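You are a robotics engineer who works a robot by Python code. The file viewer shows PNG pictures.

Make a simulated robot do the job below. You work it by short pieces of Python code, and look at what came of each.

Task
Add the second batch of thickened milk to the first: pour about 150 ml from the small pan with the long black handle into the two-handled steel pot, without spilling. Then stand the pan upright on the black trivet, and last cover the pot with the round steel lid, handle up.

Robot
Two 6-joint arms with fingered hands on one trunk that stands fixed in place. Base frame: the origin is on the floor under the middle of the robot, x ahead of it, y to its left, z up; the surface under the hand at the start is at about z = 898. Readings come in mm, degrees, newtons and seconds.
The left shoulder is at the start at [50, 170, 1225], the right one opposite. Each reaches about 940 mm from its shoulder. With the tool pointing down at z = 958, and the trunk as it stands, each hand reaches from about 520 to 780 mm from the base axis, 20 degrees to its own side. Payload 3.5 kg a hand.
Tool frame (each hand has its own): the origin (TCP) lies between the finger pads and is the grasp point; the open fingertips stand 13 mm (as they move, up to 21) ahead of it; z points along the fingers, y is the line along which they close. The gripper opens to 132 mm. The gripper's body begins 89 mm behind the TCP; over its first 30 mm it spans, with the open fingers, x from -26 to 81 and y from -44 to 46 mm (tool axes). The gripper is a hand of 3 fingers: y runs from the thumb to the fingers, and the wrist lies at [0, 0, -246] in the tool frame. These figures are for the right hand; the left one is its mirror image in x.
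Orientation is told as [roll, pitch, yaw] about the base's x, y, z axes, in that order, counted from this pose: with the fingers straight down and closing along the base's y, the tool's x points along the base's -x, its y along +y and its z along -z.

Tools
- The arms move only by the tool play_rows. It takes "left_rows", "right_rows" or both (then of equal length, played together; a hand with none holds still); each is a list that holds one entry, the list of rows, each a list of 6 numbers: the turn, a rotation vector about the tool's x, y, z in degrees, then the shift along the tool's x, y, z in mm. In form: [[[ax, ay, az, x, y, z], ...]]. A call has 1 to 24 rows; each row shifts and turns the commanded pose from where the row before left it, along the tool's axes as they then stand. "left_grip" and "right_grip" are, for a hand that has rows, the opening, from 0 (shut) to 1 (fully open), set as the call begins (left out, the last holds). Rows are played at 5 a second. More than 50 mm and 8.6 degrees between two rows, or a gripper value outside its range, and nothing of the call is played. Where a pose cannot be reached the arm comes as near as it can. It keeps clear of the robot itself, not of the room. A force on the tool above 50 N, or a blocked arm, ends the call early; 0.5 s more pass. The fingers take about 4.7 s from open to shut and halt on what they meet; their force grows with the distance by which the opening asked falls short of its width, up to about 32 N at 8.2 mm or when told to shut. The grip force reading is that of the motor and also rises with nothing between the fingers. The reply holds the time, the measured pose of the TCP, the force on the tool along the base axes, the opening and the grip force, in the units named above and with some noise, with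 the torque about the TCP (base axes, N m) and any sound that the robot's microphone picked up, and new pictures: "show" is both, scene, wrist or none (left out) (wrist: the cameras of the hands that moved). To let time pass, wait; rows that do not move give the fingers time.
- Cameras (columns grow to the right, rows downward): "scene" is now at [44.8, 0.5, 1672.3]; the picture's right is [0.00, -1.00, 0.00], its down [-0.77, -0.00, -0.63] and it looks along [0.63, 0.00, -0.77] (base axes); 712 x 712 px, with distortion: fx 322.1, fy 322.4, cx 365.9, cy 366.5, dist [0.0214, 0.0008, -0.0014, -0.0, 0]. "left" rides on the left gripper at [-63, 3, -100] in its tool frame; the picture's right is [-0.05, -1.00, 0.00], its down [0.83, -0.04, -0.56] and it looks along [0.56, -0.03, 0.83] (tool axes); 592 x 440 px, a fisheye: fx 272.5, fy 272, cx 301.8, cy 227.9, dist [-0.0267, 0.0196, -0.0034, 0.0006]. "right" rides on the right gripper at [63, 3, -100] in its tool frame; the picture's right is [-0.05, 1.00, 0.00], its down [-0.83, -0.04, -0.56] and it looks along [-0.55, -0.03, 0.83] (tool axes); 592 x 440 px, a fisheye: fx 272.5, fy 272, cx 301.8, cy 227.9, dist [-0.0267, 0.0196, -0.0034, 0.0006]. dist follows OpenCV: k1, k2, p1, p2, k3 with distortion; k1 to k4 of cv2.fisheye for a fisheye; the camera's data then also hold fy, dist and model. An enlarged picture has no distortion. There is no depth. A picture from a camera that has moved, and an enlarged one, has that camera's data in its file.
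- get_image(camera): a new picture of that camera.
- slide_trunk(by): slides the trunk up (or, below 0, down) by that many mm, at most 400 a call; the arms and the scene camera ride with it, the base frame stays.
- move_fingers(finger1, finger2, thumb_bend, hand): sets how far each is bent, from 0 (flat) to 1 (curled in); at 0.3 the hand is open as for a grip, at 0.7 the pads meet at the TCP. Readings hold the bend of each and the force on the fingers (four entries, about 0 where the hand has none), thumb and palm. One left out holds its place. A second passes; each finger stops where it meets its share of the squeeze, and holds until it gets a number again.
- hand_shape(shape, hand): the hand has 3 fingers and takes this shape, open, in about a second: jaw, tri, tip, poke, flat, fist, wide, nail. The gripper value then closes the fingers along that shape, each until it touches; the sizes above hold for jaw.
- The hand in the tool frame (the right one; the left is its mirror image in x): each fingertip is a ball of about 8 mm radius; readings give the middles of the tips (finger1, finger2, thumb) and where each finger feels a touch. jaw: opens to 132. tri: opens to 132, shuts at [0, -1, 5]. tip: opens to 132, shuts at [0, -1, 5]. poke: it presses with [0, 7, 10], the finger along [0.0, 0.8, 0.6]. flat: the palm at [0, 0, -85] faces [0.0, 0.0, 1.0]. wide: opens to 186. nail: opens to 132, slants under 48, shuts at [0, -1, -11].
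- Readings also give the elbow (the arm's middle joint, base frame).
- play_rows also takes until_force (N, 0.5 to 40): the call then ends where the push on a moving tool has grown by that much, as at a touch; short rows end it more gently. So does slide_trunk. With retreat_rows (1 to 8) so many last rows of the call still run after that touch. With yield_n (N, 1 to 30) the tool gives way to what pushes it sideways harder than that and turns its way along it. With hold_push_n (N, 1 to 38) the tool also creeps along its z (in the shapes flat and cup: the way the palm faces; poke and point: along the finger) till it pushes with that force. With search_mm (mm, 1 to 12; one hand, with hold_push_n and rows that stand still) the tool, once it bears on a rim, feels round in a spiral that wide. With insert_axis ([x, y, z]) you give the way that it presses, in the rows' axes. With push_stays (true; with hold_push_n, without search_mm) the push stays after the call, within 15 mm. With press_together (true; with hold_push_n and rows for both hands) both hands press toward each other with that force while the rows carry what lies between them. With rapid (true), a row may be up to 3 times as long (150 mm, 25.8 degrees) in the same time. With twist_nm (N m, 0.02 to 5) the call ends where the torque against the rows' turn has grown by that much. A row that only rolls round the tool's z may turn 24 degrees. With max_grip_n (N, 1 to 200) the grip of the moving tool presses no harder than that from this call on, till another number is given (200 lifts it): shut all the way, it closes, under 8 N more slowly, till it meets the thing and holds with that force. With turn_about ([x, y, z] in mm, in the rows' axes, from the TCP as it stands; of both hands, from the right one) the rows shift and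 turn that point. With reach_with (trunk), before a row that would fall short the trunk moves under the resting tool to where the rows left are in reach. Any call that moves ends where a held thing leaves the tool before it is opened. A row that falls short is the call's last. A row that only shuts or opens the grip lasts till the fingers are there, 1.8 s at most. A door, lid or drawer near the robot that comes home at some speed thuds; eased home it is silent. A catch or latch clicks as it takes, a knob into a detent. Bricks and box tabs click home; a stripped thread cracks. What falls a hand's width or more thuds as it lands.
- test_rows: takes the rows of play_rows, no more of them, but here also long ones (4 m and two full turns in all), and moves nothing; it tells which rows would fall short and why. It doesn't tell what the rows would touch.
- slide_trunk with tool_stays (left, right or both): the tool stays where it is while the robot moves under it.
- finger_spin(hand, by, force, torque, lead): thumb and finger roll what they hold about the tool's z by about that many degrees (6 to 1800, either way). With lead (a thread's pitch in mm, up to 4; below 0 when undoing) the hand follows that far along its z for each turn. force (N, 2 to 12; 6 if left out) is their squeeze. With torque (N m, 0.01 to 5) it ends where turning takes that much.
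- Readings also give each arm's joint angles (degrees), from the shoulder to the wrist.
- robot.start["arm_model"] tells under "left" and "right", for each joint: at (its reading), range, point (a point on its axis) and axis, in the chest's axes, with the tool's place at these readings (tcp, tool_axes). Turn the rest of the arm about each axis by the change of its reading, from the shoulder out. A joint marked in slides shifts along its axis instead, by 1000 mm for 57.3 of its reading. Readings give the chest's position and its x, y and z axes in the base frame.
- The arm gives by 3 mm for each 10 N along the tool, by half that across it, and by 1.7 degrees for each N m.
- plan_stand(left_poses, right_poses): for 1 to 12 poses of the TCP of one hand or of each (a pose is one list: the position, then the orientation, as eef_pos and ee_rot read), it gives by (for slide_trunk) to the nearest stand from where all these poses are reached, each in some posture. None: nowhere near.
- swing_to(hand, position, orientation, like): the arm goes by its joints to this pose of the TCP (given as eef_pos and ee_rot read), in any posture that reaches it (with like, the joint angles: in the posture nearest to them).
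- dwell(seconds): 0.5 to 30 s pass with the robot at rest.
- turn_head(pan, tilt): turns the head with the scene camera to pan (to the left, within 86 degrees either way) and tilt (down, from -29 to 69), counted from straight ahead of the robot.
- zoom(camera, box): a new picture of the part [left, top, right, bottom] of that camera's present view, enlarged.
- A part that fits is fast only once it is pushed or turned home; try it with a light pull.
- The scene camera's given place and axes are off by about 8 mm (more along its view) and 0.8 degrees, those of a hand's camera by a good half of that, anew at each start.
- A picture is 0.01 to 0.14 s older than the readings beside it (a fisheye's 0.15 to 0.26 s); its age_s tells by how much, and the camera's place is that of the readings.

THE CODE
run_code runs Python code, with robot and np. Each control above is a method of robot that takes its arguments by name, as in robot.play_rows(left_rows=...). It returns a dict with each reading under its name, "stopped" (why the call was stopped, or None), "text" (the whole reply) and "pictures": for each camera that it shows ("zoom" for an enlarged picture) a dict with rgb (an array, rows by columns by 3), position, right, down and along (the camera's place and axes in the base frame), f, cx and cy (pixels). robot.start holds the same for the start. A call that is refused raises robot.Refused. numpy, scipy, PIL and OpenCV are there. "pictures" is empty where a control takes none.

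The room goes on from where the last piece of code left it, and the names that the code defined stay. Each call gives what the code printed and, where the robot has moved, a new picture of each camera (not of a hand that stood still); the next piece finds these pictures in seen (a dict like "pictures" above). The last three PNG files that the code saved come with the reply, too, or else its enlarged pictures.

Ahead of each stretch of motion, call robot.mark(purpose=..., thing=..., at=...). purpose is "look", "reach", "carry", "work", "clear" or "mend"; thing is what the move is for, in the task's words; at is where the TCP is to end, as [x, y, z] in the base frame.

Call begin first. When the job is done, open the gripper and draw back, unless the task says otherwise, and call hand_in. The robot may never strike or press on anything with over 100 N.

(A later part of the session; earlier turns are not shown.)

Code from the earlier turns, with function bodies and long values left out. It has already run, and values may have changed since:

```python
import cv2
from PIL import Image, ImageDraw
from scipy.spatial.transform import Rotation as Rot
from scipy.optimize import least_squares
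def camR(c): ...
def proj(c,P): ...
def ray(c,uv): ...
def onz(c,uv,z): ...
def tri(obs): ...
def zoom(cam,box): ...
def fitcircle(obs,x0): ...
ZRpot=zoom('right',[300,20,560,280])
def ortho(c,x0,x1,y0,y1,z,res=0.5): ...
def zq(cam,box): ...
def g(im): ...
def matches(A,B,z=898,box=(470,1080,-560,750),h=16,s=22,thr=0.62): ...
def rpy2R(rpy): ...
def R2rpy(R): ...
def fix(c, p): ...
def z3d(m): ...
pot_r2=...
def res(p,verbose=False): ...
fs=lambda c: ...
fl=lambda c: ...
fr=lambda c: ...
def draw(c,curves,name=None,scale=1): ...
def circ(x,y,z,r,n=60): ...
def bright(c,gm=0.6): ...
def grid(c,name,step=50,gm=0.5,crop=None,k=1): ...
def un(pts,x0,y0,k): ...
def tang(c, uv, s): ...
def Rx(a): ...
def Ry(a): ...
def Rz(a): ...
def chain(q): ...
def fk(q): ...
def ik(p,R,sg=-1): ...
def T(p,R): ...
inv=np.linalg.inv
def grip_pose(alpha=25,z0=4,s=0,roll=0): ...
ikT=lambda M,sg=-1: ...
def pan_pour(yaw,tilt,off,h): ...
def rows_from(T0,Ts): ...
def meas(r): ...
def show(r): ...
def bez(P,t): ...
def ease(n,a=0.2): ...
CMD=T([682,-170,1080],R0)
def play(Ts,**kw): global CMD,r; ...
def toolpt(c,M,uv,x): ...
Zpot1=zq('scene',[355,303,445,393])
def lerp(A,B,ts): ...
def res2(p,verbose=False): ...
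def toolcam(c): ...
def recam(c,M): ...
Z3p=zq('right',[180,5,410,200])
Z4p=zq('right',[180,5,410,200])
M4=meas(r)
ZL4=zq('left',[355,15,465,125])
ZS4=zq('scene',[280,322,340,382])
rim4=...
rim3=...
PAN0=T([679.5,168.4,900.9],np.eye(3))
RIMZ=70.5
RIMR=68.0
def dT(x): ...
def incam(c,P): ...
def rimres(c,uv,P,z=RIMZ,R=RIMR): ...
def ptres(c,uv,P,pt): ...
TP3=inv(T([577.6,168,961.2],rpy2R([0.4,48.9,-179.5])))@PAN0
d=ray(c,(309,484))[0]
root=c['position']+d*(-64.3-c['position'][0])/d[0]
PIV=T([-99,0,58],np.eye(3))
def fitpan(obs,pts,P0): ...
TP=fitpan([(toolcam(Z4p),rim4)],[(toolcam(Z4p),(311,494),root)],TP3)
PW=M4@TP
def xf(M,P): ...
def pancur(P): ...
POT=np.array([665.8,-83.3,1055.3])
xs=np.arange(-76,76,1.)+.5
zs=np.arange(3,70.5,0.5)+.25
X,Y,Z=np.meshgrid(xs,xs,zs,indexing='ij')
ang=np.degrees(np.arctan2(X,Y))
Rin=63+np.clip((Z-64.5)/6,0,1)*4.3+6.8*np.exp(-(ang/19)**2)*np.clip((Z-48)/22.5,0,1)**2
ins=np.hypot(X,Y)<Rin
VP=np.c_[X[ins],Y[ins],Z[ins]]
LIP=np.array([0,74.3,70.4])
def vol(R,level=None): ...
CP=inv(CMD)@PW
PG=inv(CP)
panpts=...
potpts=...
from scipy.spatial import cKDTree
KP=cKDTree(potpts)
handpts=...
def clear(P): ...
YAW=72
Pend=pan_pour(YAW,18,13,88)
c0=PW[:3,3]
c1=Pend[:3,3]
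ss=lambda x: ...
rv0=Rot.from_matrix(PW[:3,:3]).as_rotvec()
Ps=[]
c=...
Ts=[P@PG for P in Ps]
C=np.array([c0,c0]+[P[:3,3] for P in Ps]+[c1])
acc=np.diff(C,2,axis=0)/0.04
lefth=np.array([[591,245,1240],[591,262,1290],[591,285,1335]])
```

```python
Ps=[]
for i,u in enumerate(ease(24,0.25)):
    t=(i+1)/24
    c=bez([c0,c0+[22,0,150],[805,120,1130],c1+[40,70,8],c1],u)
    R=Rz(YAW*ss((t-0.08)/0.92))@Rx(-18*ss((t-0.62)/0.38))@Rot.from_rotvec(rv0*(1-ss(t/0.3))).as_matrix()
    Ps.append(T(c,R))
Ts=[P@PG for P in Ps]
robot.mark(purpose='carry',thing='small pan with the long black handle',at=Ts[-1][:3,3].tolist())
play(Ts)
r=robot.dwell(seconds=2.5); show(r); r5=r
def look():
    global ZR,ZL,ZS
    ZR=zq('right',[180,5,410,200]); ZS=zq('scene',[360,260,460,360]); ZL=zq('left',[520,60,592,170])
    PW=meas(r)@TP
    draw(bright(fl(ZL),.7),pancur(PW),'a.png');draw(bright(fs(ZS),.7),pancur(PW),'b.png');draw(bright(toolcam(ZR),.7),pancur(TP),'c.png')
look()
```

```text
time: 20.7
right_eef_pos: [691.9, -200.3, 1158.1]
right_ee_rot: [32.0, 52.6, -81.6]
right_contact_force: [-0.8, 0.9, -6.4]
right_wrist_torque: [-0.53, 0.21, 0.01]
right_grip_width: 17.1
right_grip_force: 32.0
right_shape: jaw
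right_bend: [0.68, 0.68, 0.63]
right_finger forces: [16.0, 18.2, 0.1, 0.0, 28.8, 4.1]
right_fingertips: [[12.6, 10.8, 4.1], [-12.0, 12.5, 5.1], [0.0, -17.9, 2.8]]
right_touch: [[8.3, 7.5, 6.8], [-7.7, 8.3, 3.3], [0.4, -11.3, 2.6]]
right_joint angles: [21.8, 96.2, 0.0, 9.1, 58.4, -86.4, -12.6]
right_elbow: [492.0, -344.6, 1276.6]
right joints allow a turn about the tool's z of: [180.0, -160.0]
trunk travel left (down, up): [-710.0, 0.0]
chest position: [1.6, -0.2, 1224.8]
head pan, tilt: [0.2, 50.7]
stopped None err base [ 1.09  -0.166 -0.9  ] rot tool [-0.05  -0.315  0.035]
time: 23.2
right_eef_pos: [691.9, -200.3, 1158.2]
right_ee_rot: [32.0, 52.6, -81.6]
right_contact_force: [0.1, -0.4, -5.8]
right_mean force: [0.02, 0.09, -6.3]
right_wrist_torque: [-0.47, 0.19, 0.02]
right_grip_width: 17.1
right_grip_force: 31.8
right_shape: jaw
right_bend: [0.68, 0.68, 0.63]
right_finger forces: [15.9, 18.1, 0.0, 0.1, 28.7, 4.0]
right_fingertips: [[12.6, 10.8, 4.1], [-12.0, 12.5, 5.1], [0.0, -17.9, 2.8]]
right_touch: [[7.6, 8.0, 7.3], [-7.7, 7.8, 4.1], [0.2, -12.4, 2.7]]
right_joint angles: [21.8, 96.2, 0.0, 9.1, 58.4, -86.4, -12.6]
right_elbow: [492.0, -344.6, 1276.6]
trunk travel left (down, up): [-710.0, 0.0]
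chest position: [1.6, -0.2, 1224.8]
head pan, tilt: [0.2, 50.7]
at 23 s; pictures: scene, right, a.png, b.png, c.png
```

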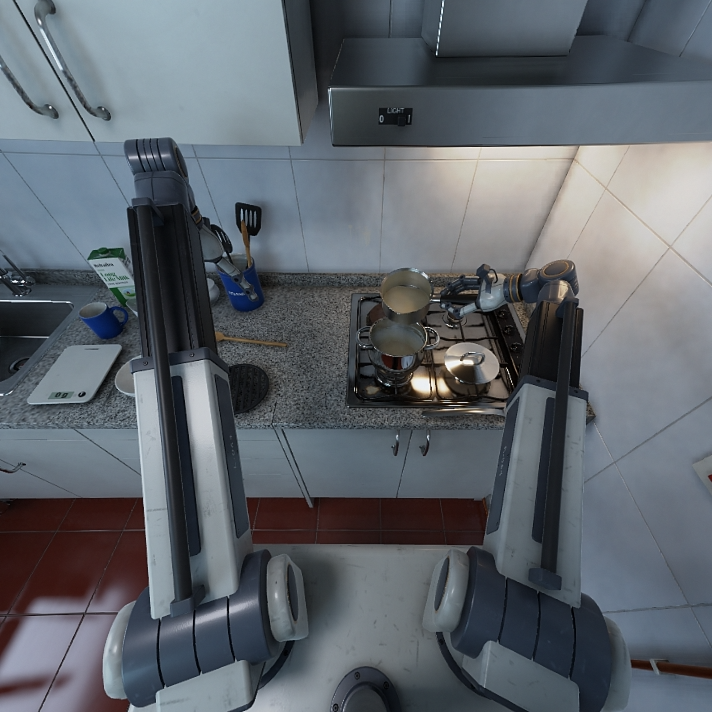

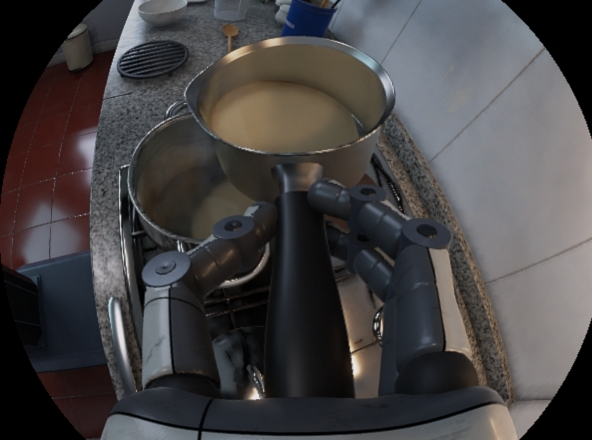

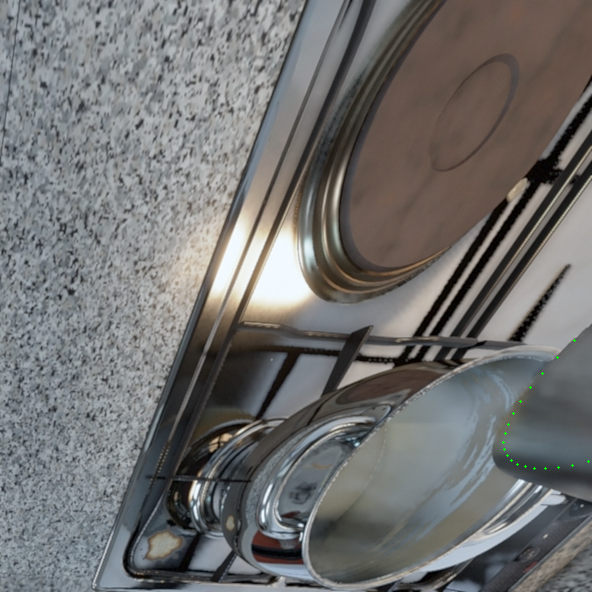

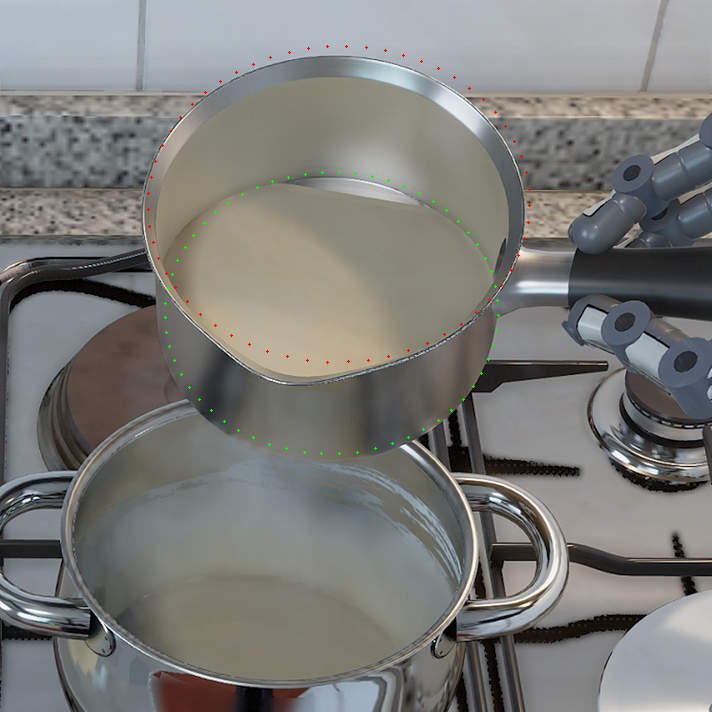

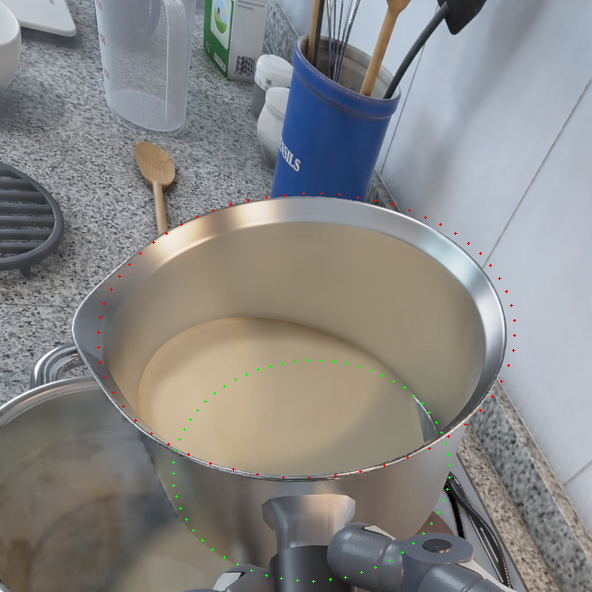

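```python
ZS5,ZR5,M5=ZS,ZR,meas(r)
rimR=[(315,196),(385,205),(445,232),(487,273),(506,330),(497,385),(460,427),(395,463),(300,480),(215,465),(150,437),(235,205)]
rimS=[(335,55),(410,69),(470,105),(510,155),(525,215),(515,270),(480,318),(141,215),(155,155),(195,103),(260,66),(152,270)]
TPold=TP
TP=fitpan([(toolcam(ZR),rimR)],[(toolcam(ZR),(309,494),root)],TPold)
TPs=fitpan([(toolcam(ZR),rimR),(incam(fs(ZS),M5),rimS)],[(toolcam(ZR),(309,494),root)],TPold)
for t_ in (TP,TPs):
    PW=M5@t_; print(PW[:3,3],Rot.from_matrix(PW[:3,:3]).as_euler('xyz',degrees=True),'lip',xf(PW,LIP)-POT)
ZS5b=zq('scene',[376,264,438,326]); grid(ZS5b,'a.png',gm=0.9)
ZS5p=zq('scene',[366,308,430,362]); grid(ZS5p,'b.png',gm=0.8)
ZR5p=zq('right',[120,100,290,270]); draw(bright(fr(recam(ZR5p,M5))),[(circ(*POT,80),'red')],'c.png');
```

```text
fit [ 0.838  0.142 -1.442  0.27  -0.174  0.692] rms 0.9059648248710136 sd [0.633 0.595 0.955 0.259 0.256 0.424]
fit [ 1.661 -0.204 -3.194 -0.034 -0.689  1.346] rms 1.5918621065369303 sd [0.194 0.585 0.443 0.238 0.153 0.382]
[ 740.373 -106.906 1099.466] [-17.385  -0.649  72.8  ] lip [[-13.407   3.096  89.147]]
[ 740.592 -105.577 1098.514] [-17.702  -0.94   73.579] lip [[-13.842   3.083  87.682]]
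at 23 s; pictures: a.png, b.png, c.png
```

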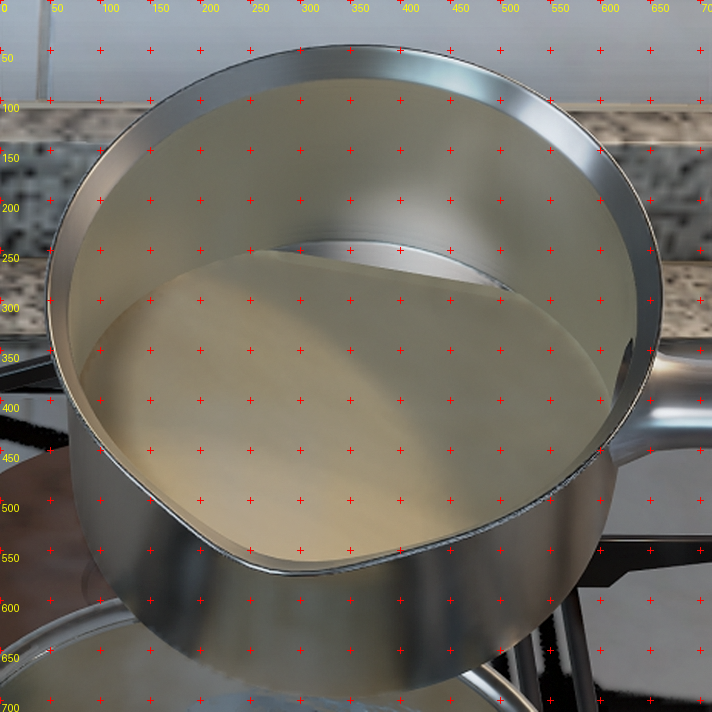

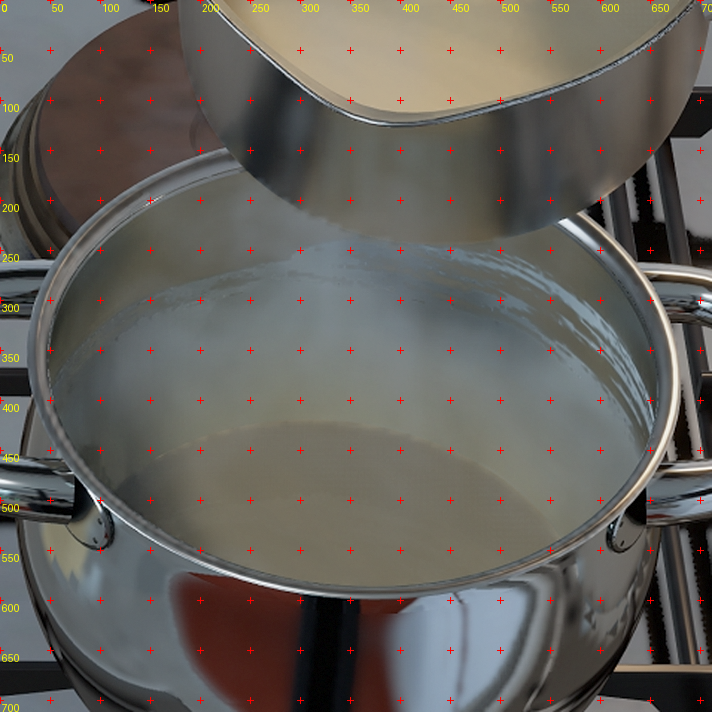

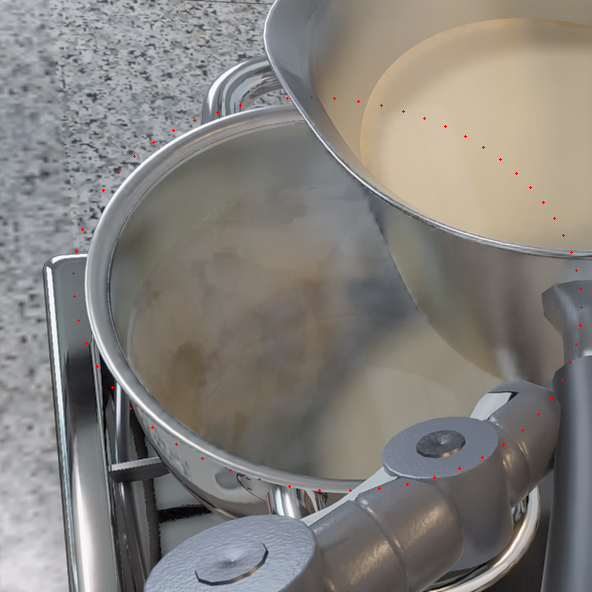

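```python
rimSb=[(355,43),(450,56),(550,105),(620,175),(655,245),(662,310),(645,385),(600,453),(46,305),(60,225),(110,145),(200,76),(280,50),(60,385)]
def fitfree(obs,P0,sd=(3,3,3,.7,.7,.7)):
    def f(x): return np.concatenate([rimres(c,uv,P0@dT(x))/0.3 for c,uv in obs]+[x/np.array(sd)])
    s=least_squares(f,np.zeros(6)); print('free',s.x,np.sqrt(np.mean(s.fun**2))); return P0@dT(s.x)
Pv=fitfree([(fs(ZS5b),rimSb)],M5@TP); print(Rot.from_matrix(Pv[:3,:3]).as_euler('xyz',degrees=True))
def oncyl(c,uv,R=63):
    d=ray(c,uv); o=c['position']; a=(d[:,:2]**2).sum(1); b=d[:,:2]@o[:2]; cc=o[:2]@o[:2]-R*R
    t=(-b+np.sqrt(np.maximum(b*b-a*cc,0)))/a; return o+d*t[:,None]
c=incam(fs(ZS5b),Pv)
print('floor edge',oncyl(c,[(340,238),(400,243),(450,259),(480,273)]))
ch=onz(c,[(262,250),(340,262),(420,274),(520,291)],3); print(ch)
wl=oncyl(c,[(200,262),(150,289),(110,330),(550,314),(585,355)]); print(wl,wl@Pv[2,:3],ch@Pv[2,:3])
print('vol',vol(Pv[:3,:3],np.mean(ch@Pv[2,:3])))
c=incam(toolcam(ZR5),TP); wl=oncyl(c,[(160,357),(200,325),(250,317),(300,326),(360,353),(410,392)]); PW=M5@TP; print(wl,wl@PW[2,:3],vol(PW[:3,:3],np.mean(wl@PW[2,:3])))
pot_r5=[(296,104),(230,114),(170,142),(120,185),(92,240),(85,295),(98,355),(130,405),(185,448),(250,478),(320,490)]
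print(fitcircle([(fr(ZR5p),pot_r5),(fr(ZRpot),pot_r2)],[665,-83,1052,79]))
pot_s1=[(1040-712,94),(1130-712,109),(1200-712,143),(1255-712,195),(1288-712,270),(1275-712,335),(1220-712,390),(1140-712,418),(1060-712,424),(970-712,408),(900-712,375),(845-712,325),(822-712,250),(845-712,175),(900-712,125),(970-712,100)]
print(fitcircle([(fr(ZR5p),pot_r5),(fr(ZRpot),pot_r2),(fs(Zpot1),pot_s1)],[665,-83,1052,79]))
print(fitcircle([(fs(ZS5p),[(130,478),(200,438),(300,421),(400,432),(480,465),(550,520)]),(fr(ZRpot),[(175,326),(205,328),(235,350),(248,400),(240,445),(150,497),(110,480)])],[665,-83,960,70]))
```

```text
free [ 1.247  2.42   0.775 -0.815 -0.801 -0.   ] 0.9009213532821964
[-18.205  -1.411  73.044]
floor edge [[ 15.    -61.188   3.386]
 [  0.416 -62.999   3.852]
 [-12.413 -61.765   3.376]
 [-20.404 -59.604   3.35 ]]
[[ 32.646 -53.41    3.   ]
 [ 13.312 -54.659   3.   ]
 [ -6.371 -56.02    3.   ]
 [-30.935 -57.146   3.   ]]
[[ 45.702 -43.363   7.282]
 [ 54.9   -30.902  10.134]
 [ 60.861 -16.278  11.511]
 [-39.763 -48.866   8.177]
 [-50.589 -37.546  11.158]] [21.584 20.628 17.515 22.047 21.076] [20.334 20.248 20.188 19.935]
vol 228.249
[[ 21.766  59.121  38.691]
 [ 44.398  44.697  35.74 ]
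 [ 58.214  24.085  28.893]
 [ 62.987   1.282  20.193]
 [ 56.453 -27.966   9.638]
 [ 36.095 -51.635   3.311]] [19.504 21.254 21.035 19.6   18.193 18.995] 221.4505
(array([ 666.523,  -84.35 , 1055.871,   79.384]), array([-1.713, -1.068, -1.641, -1.532, -1.875, -1.483, -0.42 ,  0.314,  0.192,  0.524,  0.045, -1.969,  0.087,  2.333,  2.082,  0.573,  0.647,  0.277,  0.61 ,
        0.882,  1.474,  2.009,  0.688,  1.094,  0.111, -2.242]))
(array([ 666.85 ,  -83.581, 1054.443,   80.168]), array([-1.679, -1.   , -1.575, -1.495, -1.895, -1.567, -0.579,  0.083, -0.124,  0.133, -0.416, -2.025, -0.029,  2.201,  1.935,  0.417,  0.516,  0.187,  0.585,
        0.929,  1.602,  2.227,  0.964,  1.371,  0.256, -2.23 ,  0.281, -0.584, -1.655, -1.847,  0.753,  2.378,  2.351,  0.469, -0.437, -0.879, -0.778, -0.016,
       -0.87 , -0.001,  1.19 ,  0.856]))
(array([665.877, -82.67 , 960.721,  69.509]), array([-1.392, -0.899, -1.23 , -0.575, -0.062,  1.42 ,  0.274,  0.07 , -0.989, -1.758,  4.537,  1.379, -0.774]))
at 23 s; pictures: none, as the robot has not moved
```

```python
PW=M5@TPs; CP=inv(CMD)@PW; PG=inv(CP)
e0=Rot.from_matrix(PW[:3,:3]).as_euler('xyz',degrees=True); lip0=xf(PW,LIP)[0]
def pourpose(tilt):
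    h=np.interp(tilt,[-e0[0],25,35,45,55,65],[lip0[2]-POT[2],75,60,49,40,31])
    R=Rz(e0[2])@Ry(e0[1])@Rx(-tilt); lip=np.r_[lip0[:2],POT[2]+h]; return T(lip-R@LIP,R)
for t in (25,35,45,55): print(t,np.round(clear(pourpose(t)),1),ikT(pourpose(t)@PG).round(1))
v=np.array([.5,1.2,1.8,2.1,2.1,2.1,2.0,1.8,1.6,1.4,1.2,1.1,1,1,1,1,1,1,1,.9,.8,.7,.6,.3]); tl=-e0[0]+np.cumsum(v)/v.sum()*(47+e0[0])
Ts=[pourpose(t)@PG for t in tl]
robot.mark(purpose='work',thing='pour thickened milk from the small pan into the two-handled steel pot',at=Ts[-1][:3,3].tolist())
play(Ts)
Za=zq('scene',[360,270,450,360])
r=robot.dwell(seconds=1.0); show(r)
ZS=zq('scene',[360,270,450,360]); ZR=zq('right',[180,5,410,200])
PW=meas(r)@TP
Image.fromarray(bright(Za,.8)['rgb']).save('a.png');draw(bright(fs(ZS),.8),pancur(PW),'b.png');draw(bright(toolcam(ZR),.7),pancur(TP),'c.png');
```

```text
25 [23.4 73.3] [ 21.9  95.    8.1  60.  -82.1 -19.9]
35 [17.6 64.6] [ 22.2  93.5   6.5  62.9 -76.7 -30.2]
45 [15.8 59.8] [ 22.5  91.7   5.   66.9 -71.7 -41.2]
55 [16.5 56.7] [ 22.7  89.5   3.7  72.2 -67.6 -53.4]
time: 28.3
right_eef_pos: [673.0, -196.0, 1151.3]
right_ee_rot: [65.0, 34.9, -58.3]
right_contact_force: [0.9, -0.3, -6.1]
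right_wrist_torque: [-0.49, 0.22, 0.0]
right_grip_width: 17.0
right_grip_force: 32.1
right_shape: jaw
right_bend: [0.68, 0.67, 0.63]
right_finger forces: [15.5, 21.7, 0.0, 0.0, 32.0, 1.7]
right_fingertips: [[12.4, 11.6, 5.7], [-11.9, 13.2, 4.6], [-0.3, -16.3, 2.1]]
right_touch: [[7.1, 9.0, 7.8], [-7.9, 9.6, 3.4], [-0.5, -11.9, 3.4]]
right_joint angles: [22.7, 91.5, 0.0, 4.7, 68.0, -71.1, -43.6]
right_elbow: [419.7, -325.6, 1235.2]
right joints allow a turn about the tool's z of: [210.0, -120.0]
trunk travel left (down, up): [-710.0, 0.0]
chest position: [1.5, -0.2, 1224.8]
head pan, tilt: [0.2, 50.7]
stopped None err base [-0.609 -0.379  0.228] rot tool [0.043 0.199 0.019]
time: 29.4
right_eef_pos: [673.1, -195.8, 1151.4]
right_ee_rot: [65.0, 34.9, -58.3]
right_contact_force: [0.0, 0.3, -6.4]
right_mean force: [0.06, 0.05, -6.29]
right_wrist_torque: [-0.49, 0.21, 0.01]
right_grip_width: 17.0
right_grip_force: 32.0
right_shape: jaw
right_bend: [0.68, 0.67, 0.63]
right_finger forces: [15.6, 22.1, 0.0, 0.0, 32.0, 1.7]
right_fingertips: [[12.4, 11.6, 5.7], [-11.9, 13.2, 4.6], [-0.3, -16.3, 2.1]]
right_touch: [[6.3, 9.3, 7.9], [-7.9, 9.4, 3.9], [-0.7, -12.0, 3.4]]
right_joint angles: [22.6, 91.5, 0.0, 4.7, 68.0, -71.1, -43.5]
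right_elbow: [422.5, -326.8, 1239.9]
trunk travel left (down, up): [-710.0, 0.0]
chest position: [1.5, -0.2, 1224.8]
head pan, tilt: [0.2, 50.7]
at 31 s; pictures: scene, right, a.png, b.png, c.png
```

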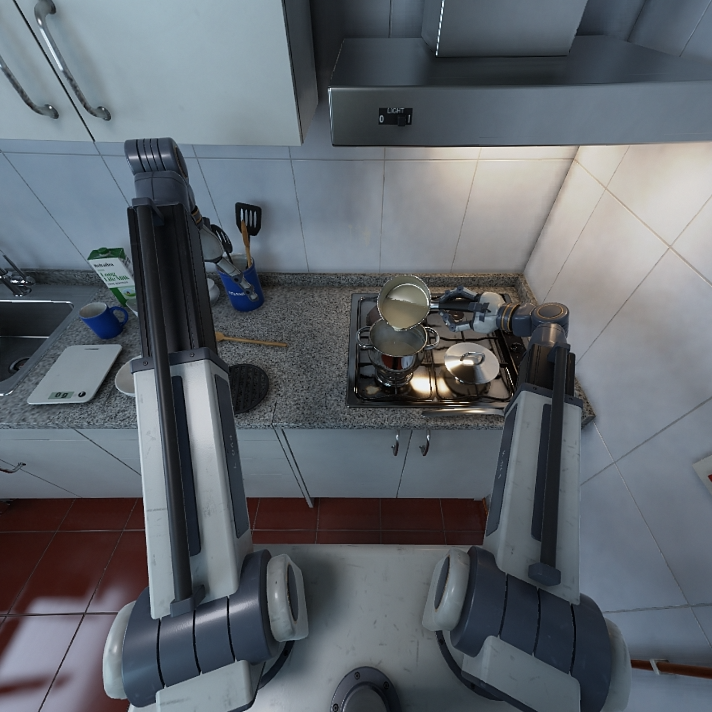

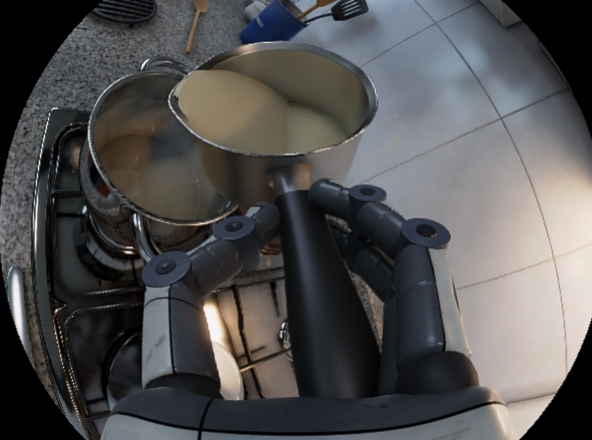

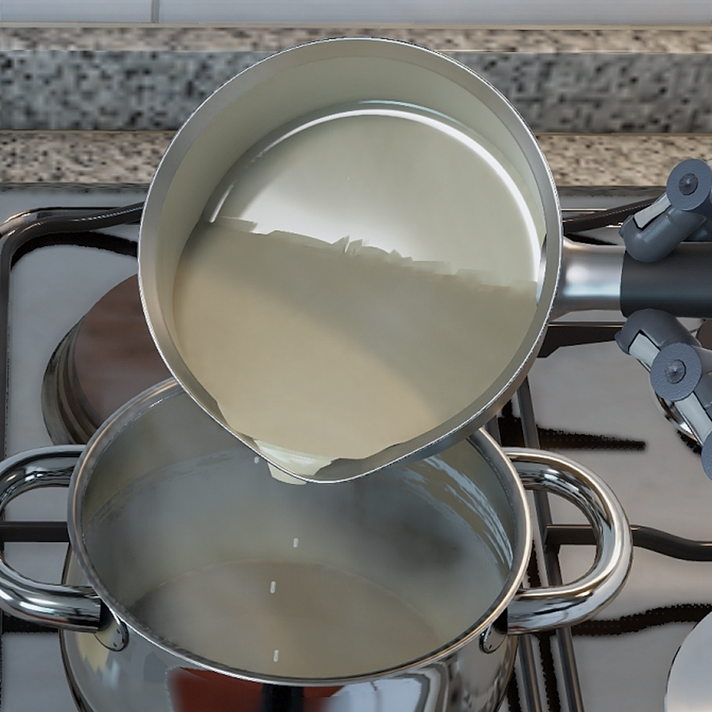

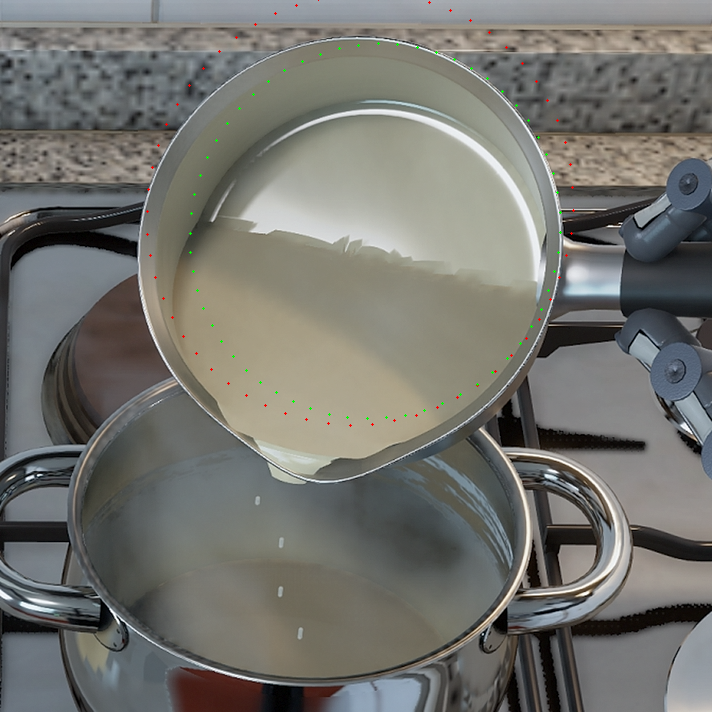

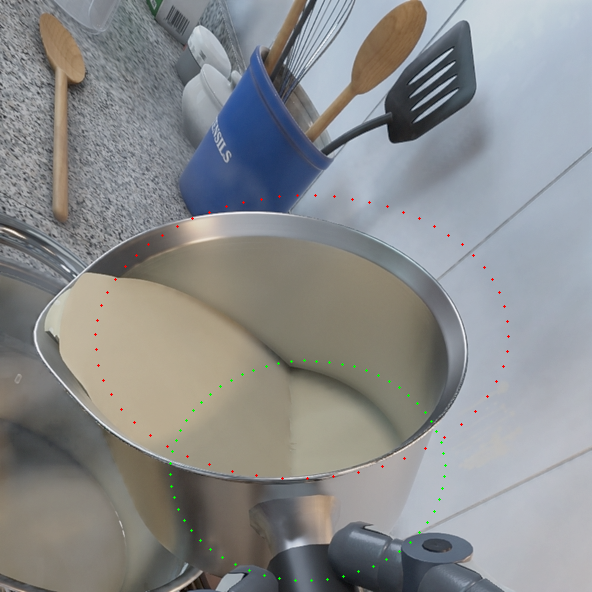

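```python
ZS6,ZR6,M6=ZS,ZR,meas(r)
rimR=[(260,211),(330,219),(400,246),(445,288),(467,350),(455,400),(420,440),(360,470),(280,483),(200,471),(140,445),(190,217)]
rimS=[(360,36),(440,52),(500,95),(545,160),(563,240),(552,320),(520,385),(138,260),(150,185),(195,110),(270,55),(148,325)]
def fitpan2(obs,pts,P0):
    def f(x):
        P=P0@PIV@dT(x)@inv(PIV)
        return np.concatenate([rimres(c,uv,P)/0.5 for c,uv in obs]+[ptres(c,uv,P,pt)/0.6 for c,uv,pt in pts]+[x[:3]/1.5,x[3:]/15])
    s=least_squares(f,np.zeros(6)); print('fit',s.x,'rms',np.sqrt(np.mean(s.fun**2)))
    return P0@PIV@dT(s.x)@inv(PIV)
TP6=fitpan2([(toolcam(ZR),rimR)],[(toolcam(ZR),(296,496),root)],TP)
TP6s=fitpan2([(toolcam(ZR),rimR),(incam(fs(ZS),M6),rimS)],[(toolcam(ZR),(296,496),root)],TPs)
for t_ in (TP6,TP6s):
    PW=M6@t_; print(PW[:3,3],Rot.from_matrix(PW[:3,:3]).as_euler('xyz',degrees=True),'lip',xf(PW,LIP)-POT,'clear',clear(PW)[0],'vol at lip',vol(PW[:3,:3]))
c=incam(fs(ZS),PW); ch=onz(c,[(205,220),(290,240),(420,270),(535,290)],3.4); print(ch,ch@PW[2,:3],LIP@PW[2,:3],vol(PW[:3,:3],np.mean(ch@PW[2,:3])))
c=incam(toolcam(ZR),TP6); wl=oncyl(c,[(140,279),(190,295),(240,326),(285,364)]); print(wl,wl@PW[2,:3],vol(PW[:3,:3],np.mean(wl@PW[2,:3])))
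ZRn=zq('right',[180,5,410,200]); ZSn=zq('scene',[360,270,450,360])
draw(bright(toolcam(ZRn),.7),pancur(TP6),'c.png'); draw(bright(fs(ZSn),.8),pancur(PW),'b.png');
```

```text
fit [ 1.429  0.238 -2.04   4.3    1.111  6.224] rms 0.986342040314795
fit [-0.073 -0.238  0.781  4.189  1.728  6.9  ] rms 1.8065902507652758
[ 738.997 -107.425 1097.249] [-42.272   3.806  76.86 ] lip [[-26.425  -0.724  44.059]] clear 13.625596579775301 vol at lip 152.055
[ 737.45  -108.153 1097.069] [-42.668   4.872  77.695] lip [[-28.319  -2.924  43.171]] clear 13.365513809835353 vol at lip 148.8185
[[ 58.632 -16.317   3.4  ]
 [ 27.922 -11.582   3.4  ]
 [-18.246  -4.662   3.4  ]
 [-58.065  -0.872   3.4  ]] [8.531 7.941 7.189 8.011] 1.4021745658553861 210.2925
[[ 42.279  46.707  60.523]
 [ 55.456  29.894  45.721]
 [ 62.255   9.662  26.377]
 [ 61.876 -11.848   5.16 ]] [9.209 8.6   7.513 6.527] 210.743
at 31 s; pictures: c.png, b.png
```

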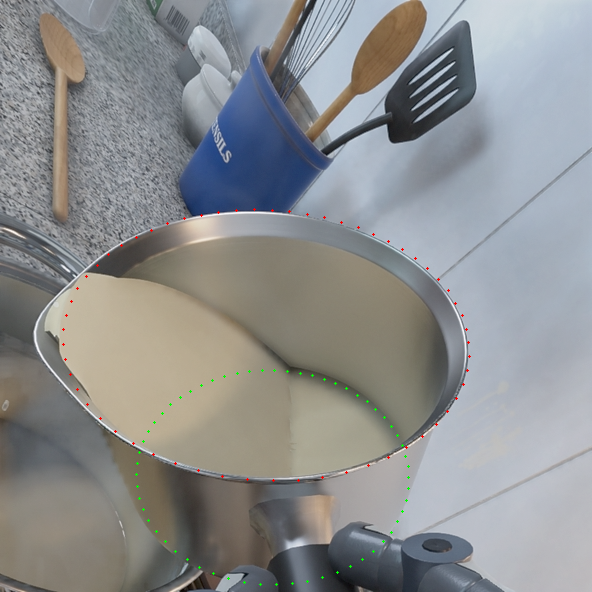

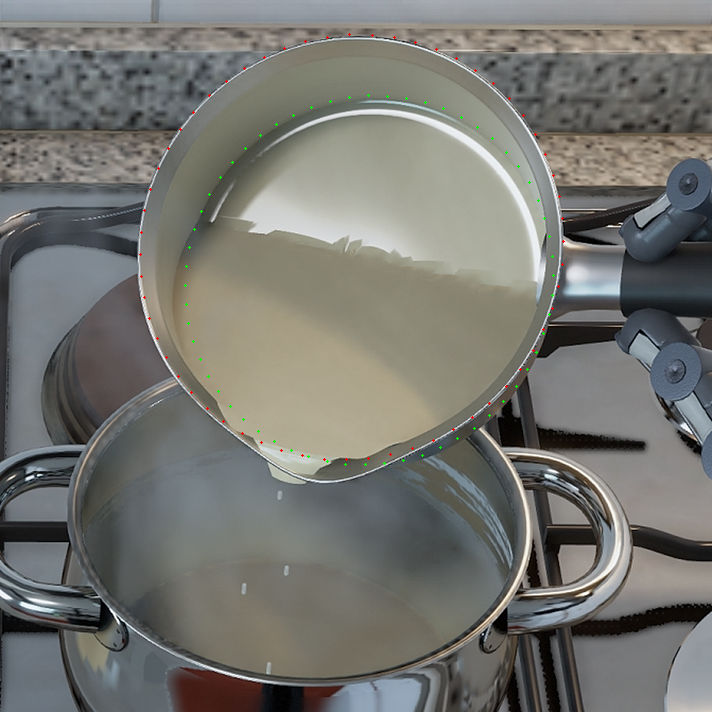

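```python
TP=TP6; TPs=TP6s
PW=M6@TPs; CP=inv(CMD)@PW; PG=inv(CP)
e0=Rot.from_matrix(PW[:3,:3]).as_euler('xyz',degrees=True); lip0=xf(PW,LIP)[0]
def pp(tilt,pitch,yaw,lip):
    R=Rz(yaw)@Ry(pitch)@Rx(-tilt); return T(lip-R@LIP,R)
lip1=POT+[-16,2,40]
Ps=[pp(-e0[0]+(54+e0[0])*u,e0[1]*(1-ss(u*1.3))+0.5*ss(u*1.3),e0[2],lip0+(lip1-lip0)*ss(u*1.5)) for u in ease(24,0.12)]
print([round(clear(P)[0],1) for P in Ps[::4]],ikT(Ps[-1]@PG))
Ts=[P@PG for P in Ps]; Pc=Ps[-1]
robot.mark(purpose='work',thing='pour thickened milk from the small pan into the two-handled steel pot',at=Ts[-1][:3,3].tolist())
play(Ts)
Za=zq('scene',[360,270,450,360])
for i in range(2):
    r=robot.dwell(seconds=1.0); print(r['time'],r['right_mean force'],r['right_wrist_torque'],r['right_finger forces'])
ZS=zq('scene',[360,270,450,360]); ZR=zq('right',[180,5,410,200])
PW=meas(r)@TPs
Image.fromarray(bright(Za,.8)['rgb']).save('a.png');draw(bright(fs(ZS),.8),pancur(PW),'b.png');draw(bright(toolcam(ZR),.7),pancur(TP),'c.png');
```

```text
[np.float64(13.5), np.float64(14.2), np.float64(13.8), np.float64(13.4), np.float64(14.5), np.float64(16.2)] [ 23.004  86.686   4.262  79.837 -67.725 -59.286]
time: 35.6
right_eef_pos: [676.2, -191.6, 1151.5]
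right_ee_rot: [77.7, 29.3, -51.1]
right_contact_force: [-0.2, -0.6, -4.6]
right_wrist_torque: [-0.39, 0.2, 0.0]
right_grip_width: 16.6
right_grip_force: 32.5
right_shape: jaw
right_bend: [0.68, 0.67, 0.63]
right_finger forces: [16.2, 22.4, 0.0, 0.0, 33.2, 1.3]
right_fingertips: [[12.1, 10.2, 4.8], [-12.4, 12.1, 5.1], [-0.3, -16.3, 2.1]]
right_touch: [[7.6, 9.2, 8.1], [-8.2, 8.6, 4.3], [0.0, -11.4, 4.0]]
right_joint angles: [23.1, 87.0, 0.0, 4.2, 79.7, -67.9, -59.0]
right_elbow: [411.6, -323.3, 1206.1]
right joints allow a turn about the tool's z of: [230.0, -110.0]
trunk travel left (down, up): [-710.0, 0.0]
chest position: [1.4, -0.2, 1224.8]
head pan, tilt: [0.2, 50.7]
stopped None err base [0.606 0.556 0.654] rot tool [ 0.066  0.015 -0.077]
37.4 [0.04, 0.04, -5.11] [-0.39, 0.19, -0.02] [16.0, 22.6, 0.0, 0.0, 32.6, 1.4]
38.6 [0.17, -0.17, -5.49] [-0.39, 0.18, -0.04] [16.1, 22.5, 0.0, 0.1, 32.6, 1.3]
at 40 s; pictures: scene, right, a.png, b.png, c.png
```

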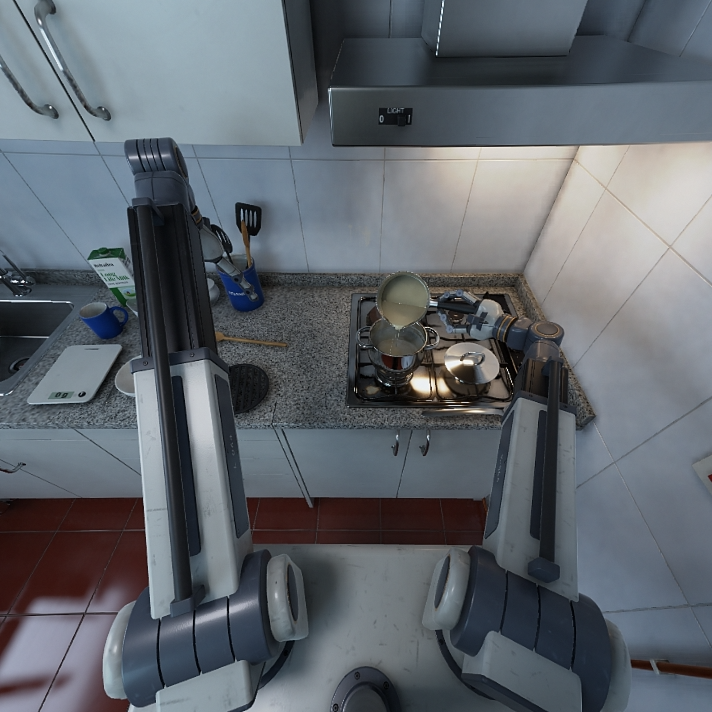

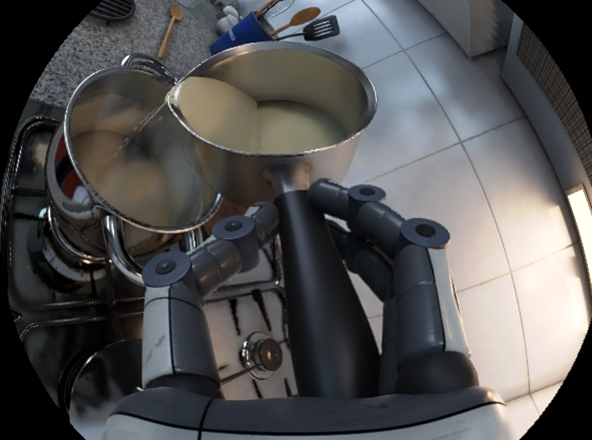

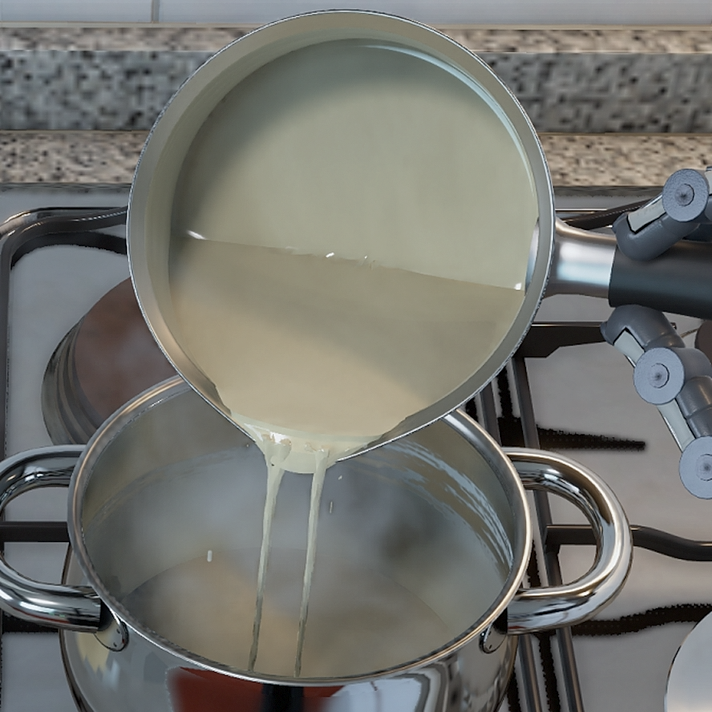

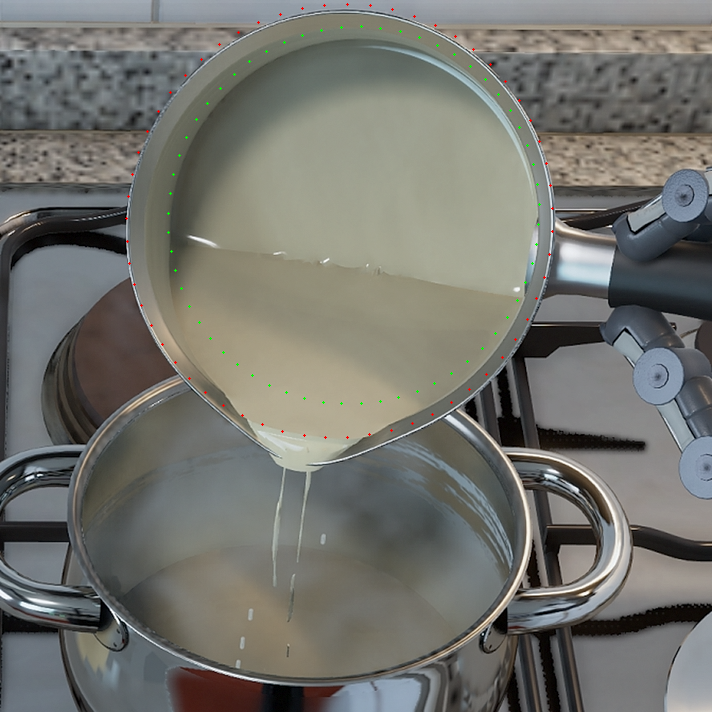

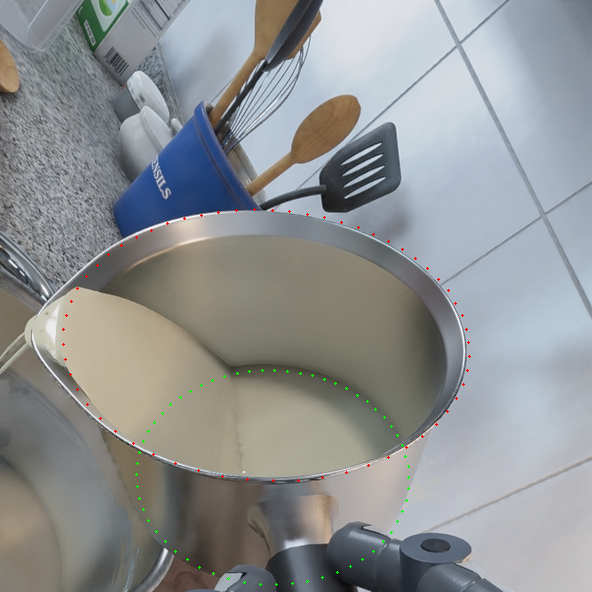

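```python
ZS7,ZR7,M7=ZS,ZR,meas(r)
PW=M7@TPs; print(Rot.from_matrix(PW[:3,:3]).as_euler('xyz',degrees=True))
Pv=fitfree([(fs(ZS),[(345,9),(420,24),(490,70),(535,140),(555,230),(540,310),(500,375),(126,230),(138,160),(180,88),(255,28),(138,300)])],PW)
c=incam(fs(ZS),Pv); ch=onz(c,[(190,244),(280,257),(420,280),(515,296)],3.4); print(ch,ch@PW[2,:3],LIP@PW[2,:3],vol(PW[:3,:3],np.mean(ch@PW[2,:3])))
c=incam(toolcam(ZR),TP6); wl=oncyl(c,[(110,293),(150,310),(190,334),(228,365)]); print(wl,wl@PW[2,:3],vol(PW[:3,:3],np.mean(wl@PW[2,:3])))
def enh(c,crop,k=2):
    x0,y0,x1,y1=crop; im=c['rgb'][y0:y1,x0:x1].astype(float); im=cv2.GaussianBlur(im,(0,0),1); lo,hi=np.percentile(im,5),np.percentile(im,95)
    return cv2.resize(np.clip((im-lo)/(hi-lo)*255,0,255).astype(np.uint8),None,fx=k,fy=k,interpolation=cv2.INTER_CUBIC)
Image.fromarray(np.vstack([enh(z,(100,520,500,680)) for z in (ZS6,ZS7)])).save('a.png')
```

```text
[-53.941   0.466  77.519]
free [-1.543  1.431  6.829 -0.549  0.343 -0.   ] 1.4088171196960582
[[ 54.973  14.174   3.4  ]
 [ 23.261  14.285   3.4  ]
 [-25.549  15.381   3.4  ]
 [-58.249  16.246   3.4  ]] [ -9.904  -9.736 -10.225 -10.658] -18.626205106946166 124.114
[[28.338 56.267 64.185]
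 [43.005 46.039 47.927]
 [53.796 32.788 29.275]
 [60.548 17.406  7.108]] [ -7.937  -9.358  -9.712 -10.38 ] 130.2075
at 40 s; pictures: a.png
```

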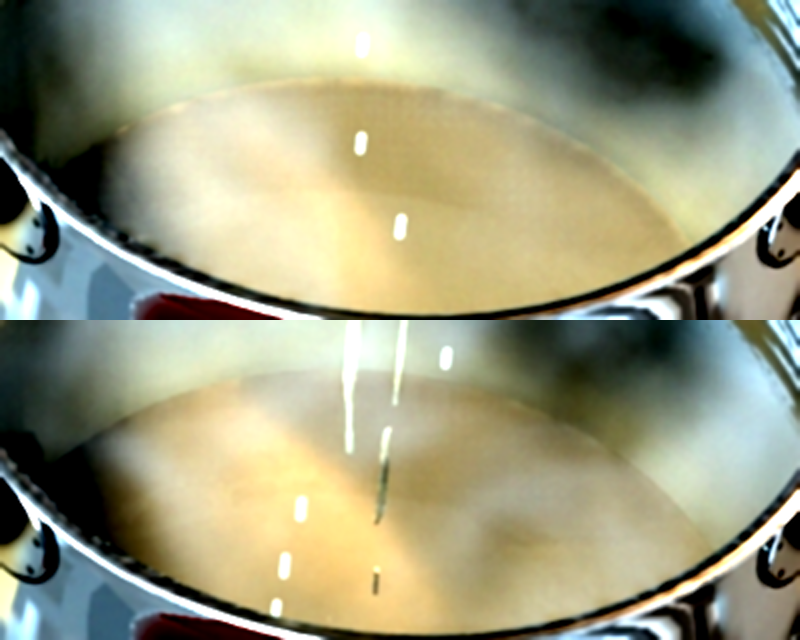

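```python
lip2=POT+[-16,2,34]
Ps=[pp(54+7*u,0.5*(1-u),e0[2],lip1+(lip2-lip1)*u) for u in ease(14,0.2)]
print([round(clear(P)[0],1) for P in Ps[::4]],ikT(Ps[-1]@PG))
Ts=[P@PG for P in Ps]; Pc=Ps[-1]
robot.mark(purpose='work',thing='pour thickened milk from the small pan into the two-handled steel pot',at=Ts[-1][:3,3].tolist())
play(Ts+[Ts[-1]]*10)
ZS=zq('scene',[360,270,450,360]); ZR=zq('right',[180,5,410,200])
PW=meas(r)@TPs
draw(bright(fs(ZS),.8),pancur(PW),'b.png');draw(bright(toolcam(ZR),.7),pancur(TP),'c.png');
Image.fromarray(np.vstack([enh(z,(100,520,500,680)) for z in (ZS6,ZS7,ZS)])).save('a.png')
```

```text
[np.float64(16.9), np.float64(17.2), np.float64(17.7), np.float64(17.9)] [ 23.356  84.319   3.72   85.43  -67.069 -69.186]
time: 45.3
right_eef_pos: [668.6, -192.3, 1149.3]
right_ee_rot: [82.9, 24.0, -48.7]
right_contact_force: [0.3, 0.1, -4.4]
right_mean force: [0.22, -0.1, -4.86]
right_wrist_torque: [-0.33, 0.19, 0.01]
right_grip_width: 16.5
right_grip_force: 31.9
right_shape: jaw
right_bend: [0.69, 0.68, 0.63]
right_finger forces: [16.9, 22.3, 0.0, 0.1, 32.9, 1.0]
right_fingertips: [[11.8, 10.8, 4.1], [-12.4, 12.1, 5.1], [0.2, -18.8, 2.7]]
right_touch: [[6.5, 8.3, 8.0], [-8.0, 9.7, 4.4], [-0.2, -13.1, 4.3]]
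right_joint angles: [23.5, 84.5, 0.0, 3.6, 85.5, -67.2, -69.3]
right_elbow: [399.8, -319.4, 1189.2]
right joints allow a turn about the tool's z of: [240.0, -100.0]
trunk travel left (down, up): [-710.0, 0.0]
chest position: [1.3, -0.2, 1224.8]
head pan, tilt: [0.2, 50.7]
stopped None err base [-0.029 -1.171 -0.19 ] rot tool [ 0.096  0.028 -0.134]
at 46 s; pictures: scene, right, b.png, c.png, a.png
```

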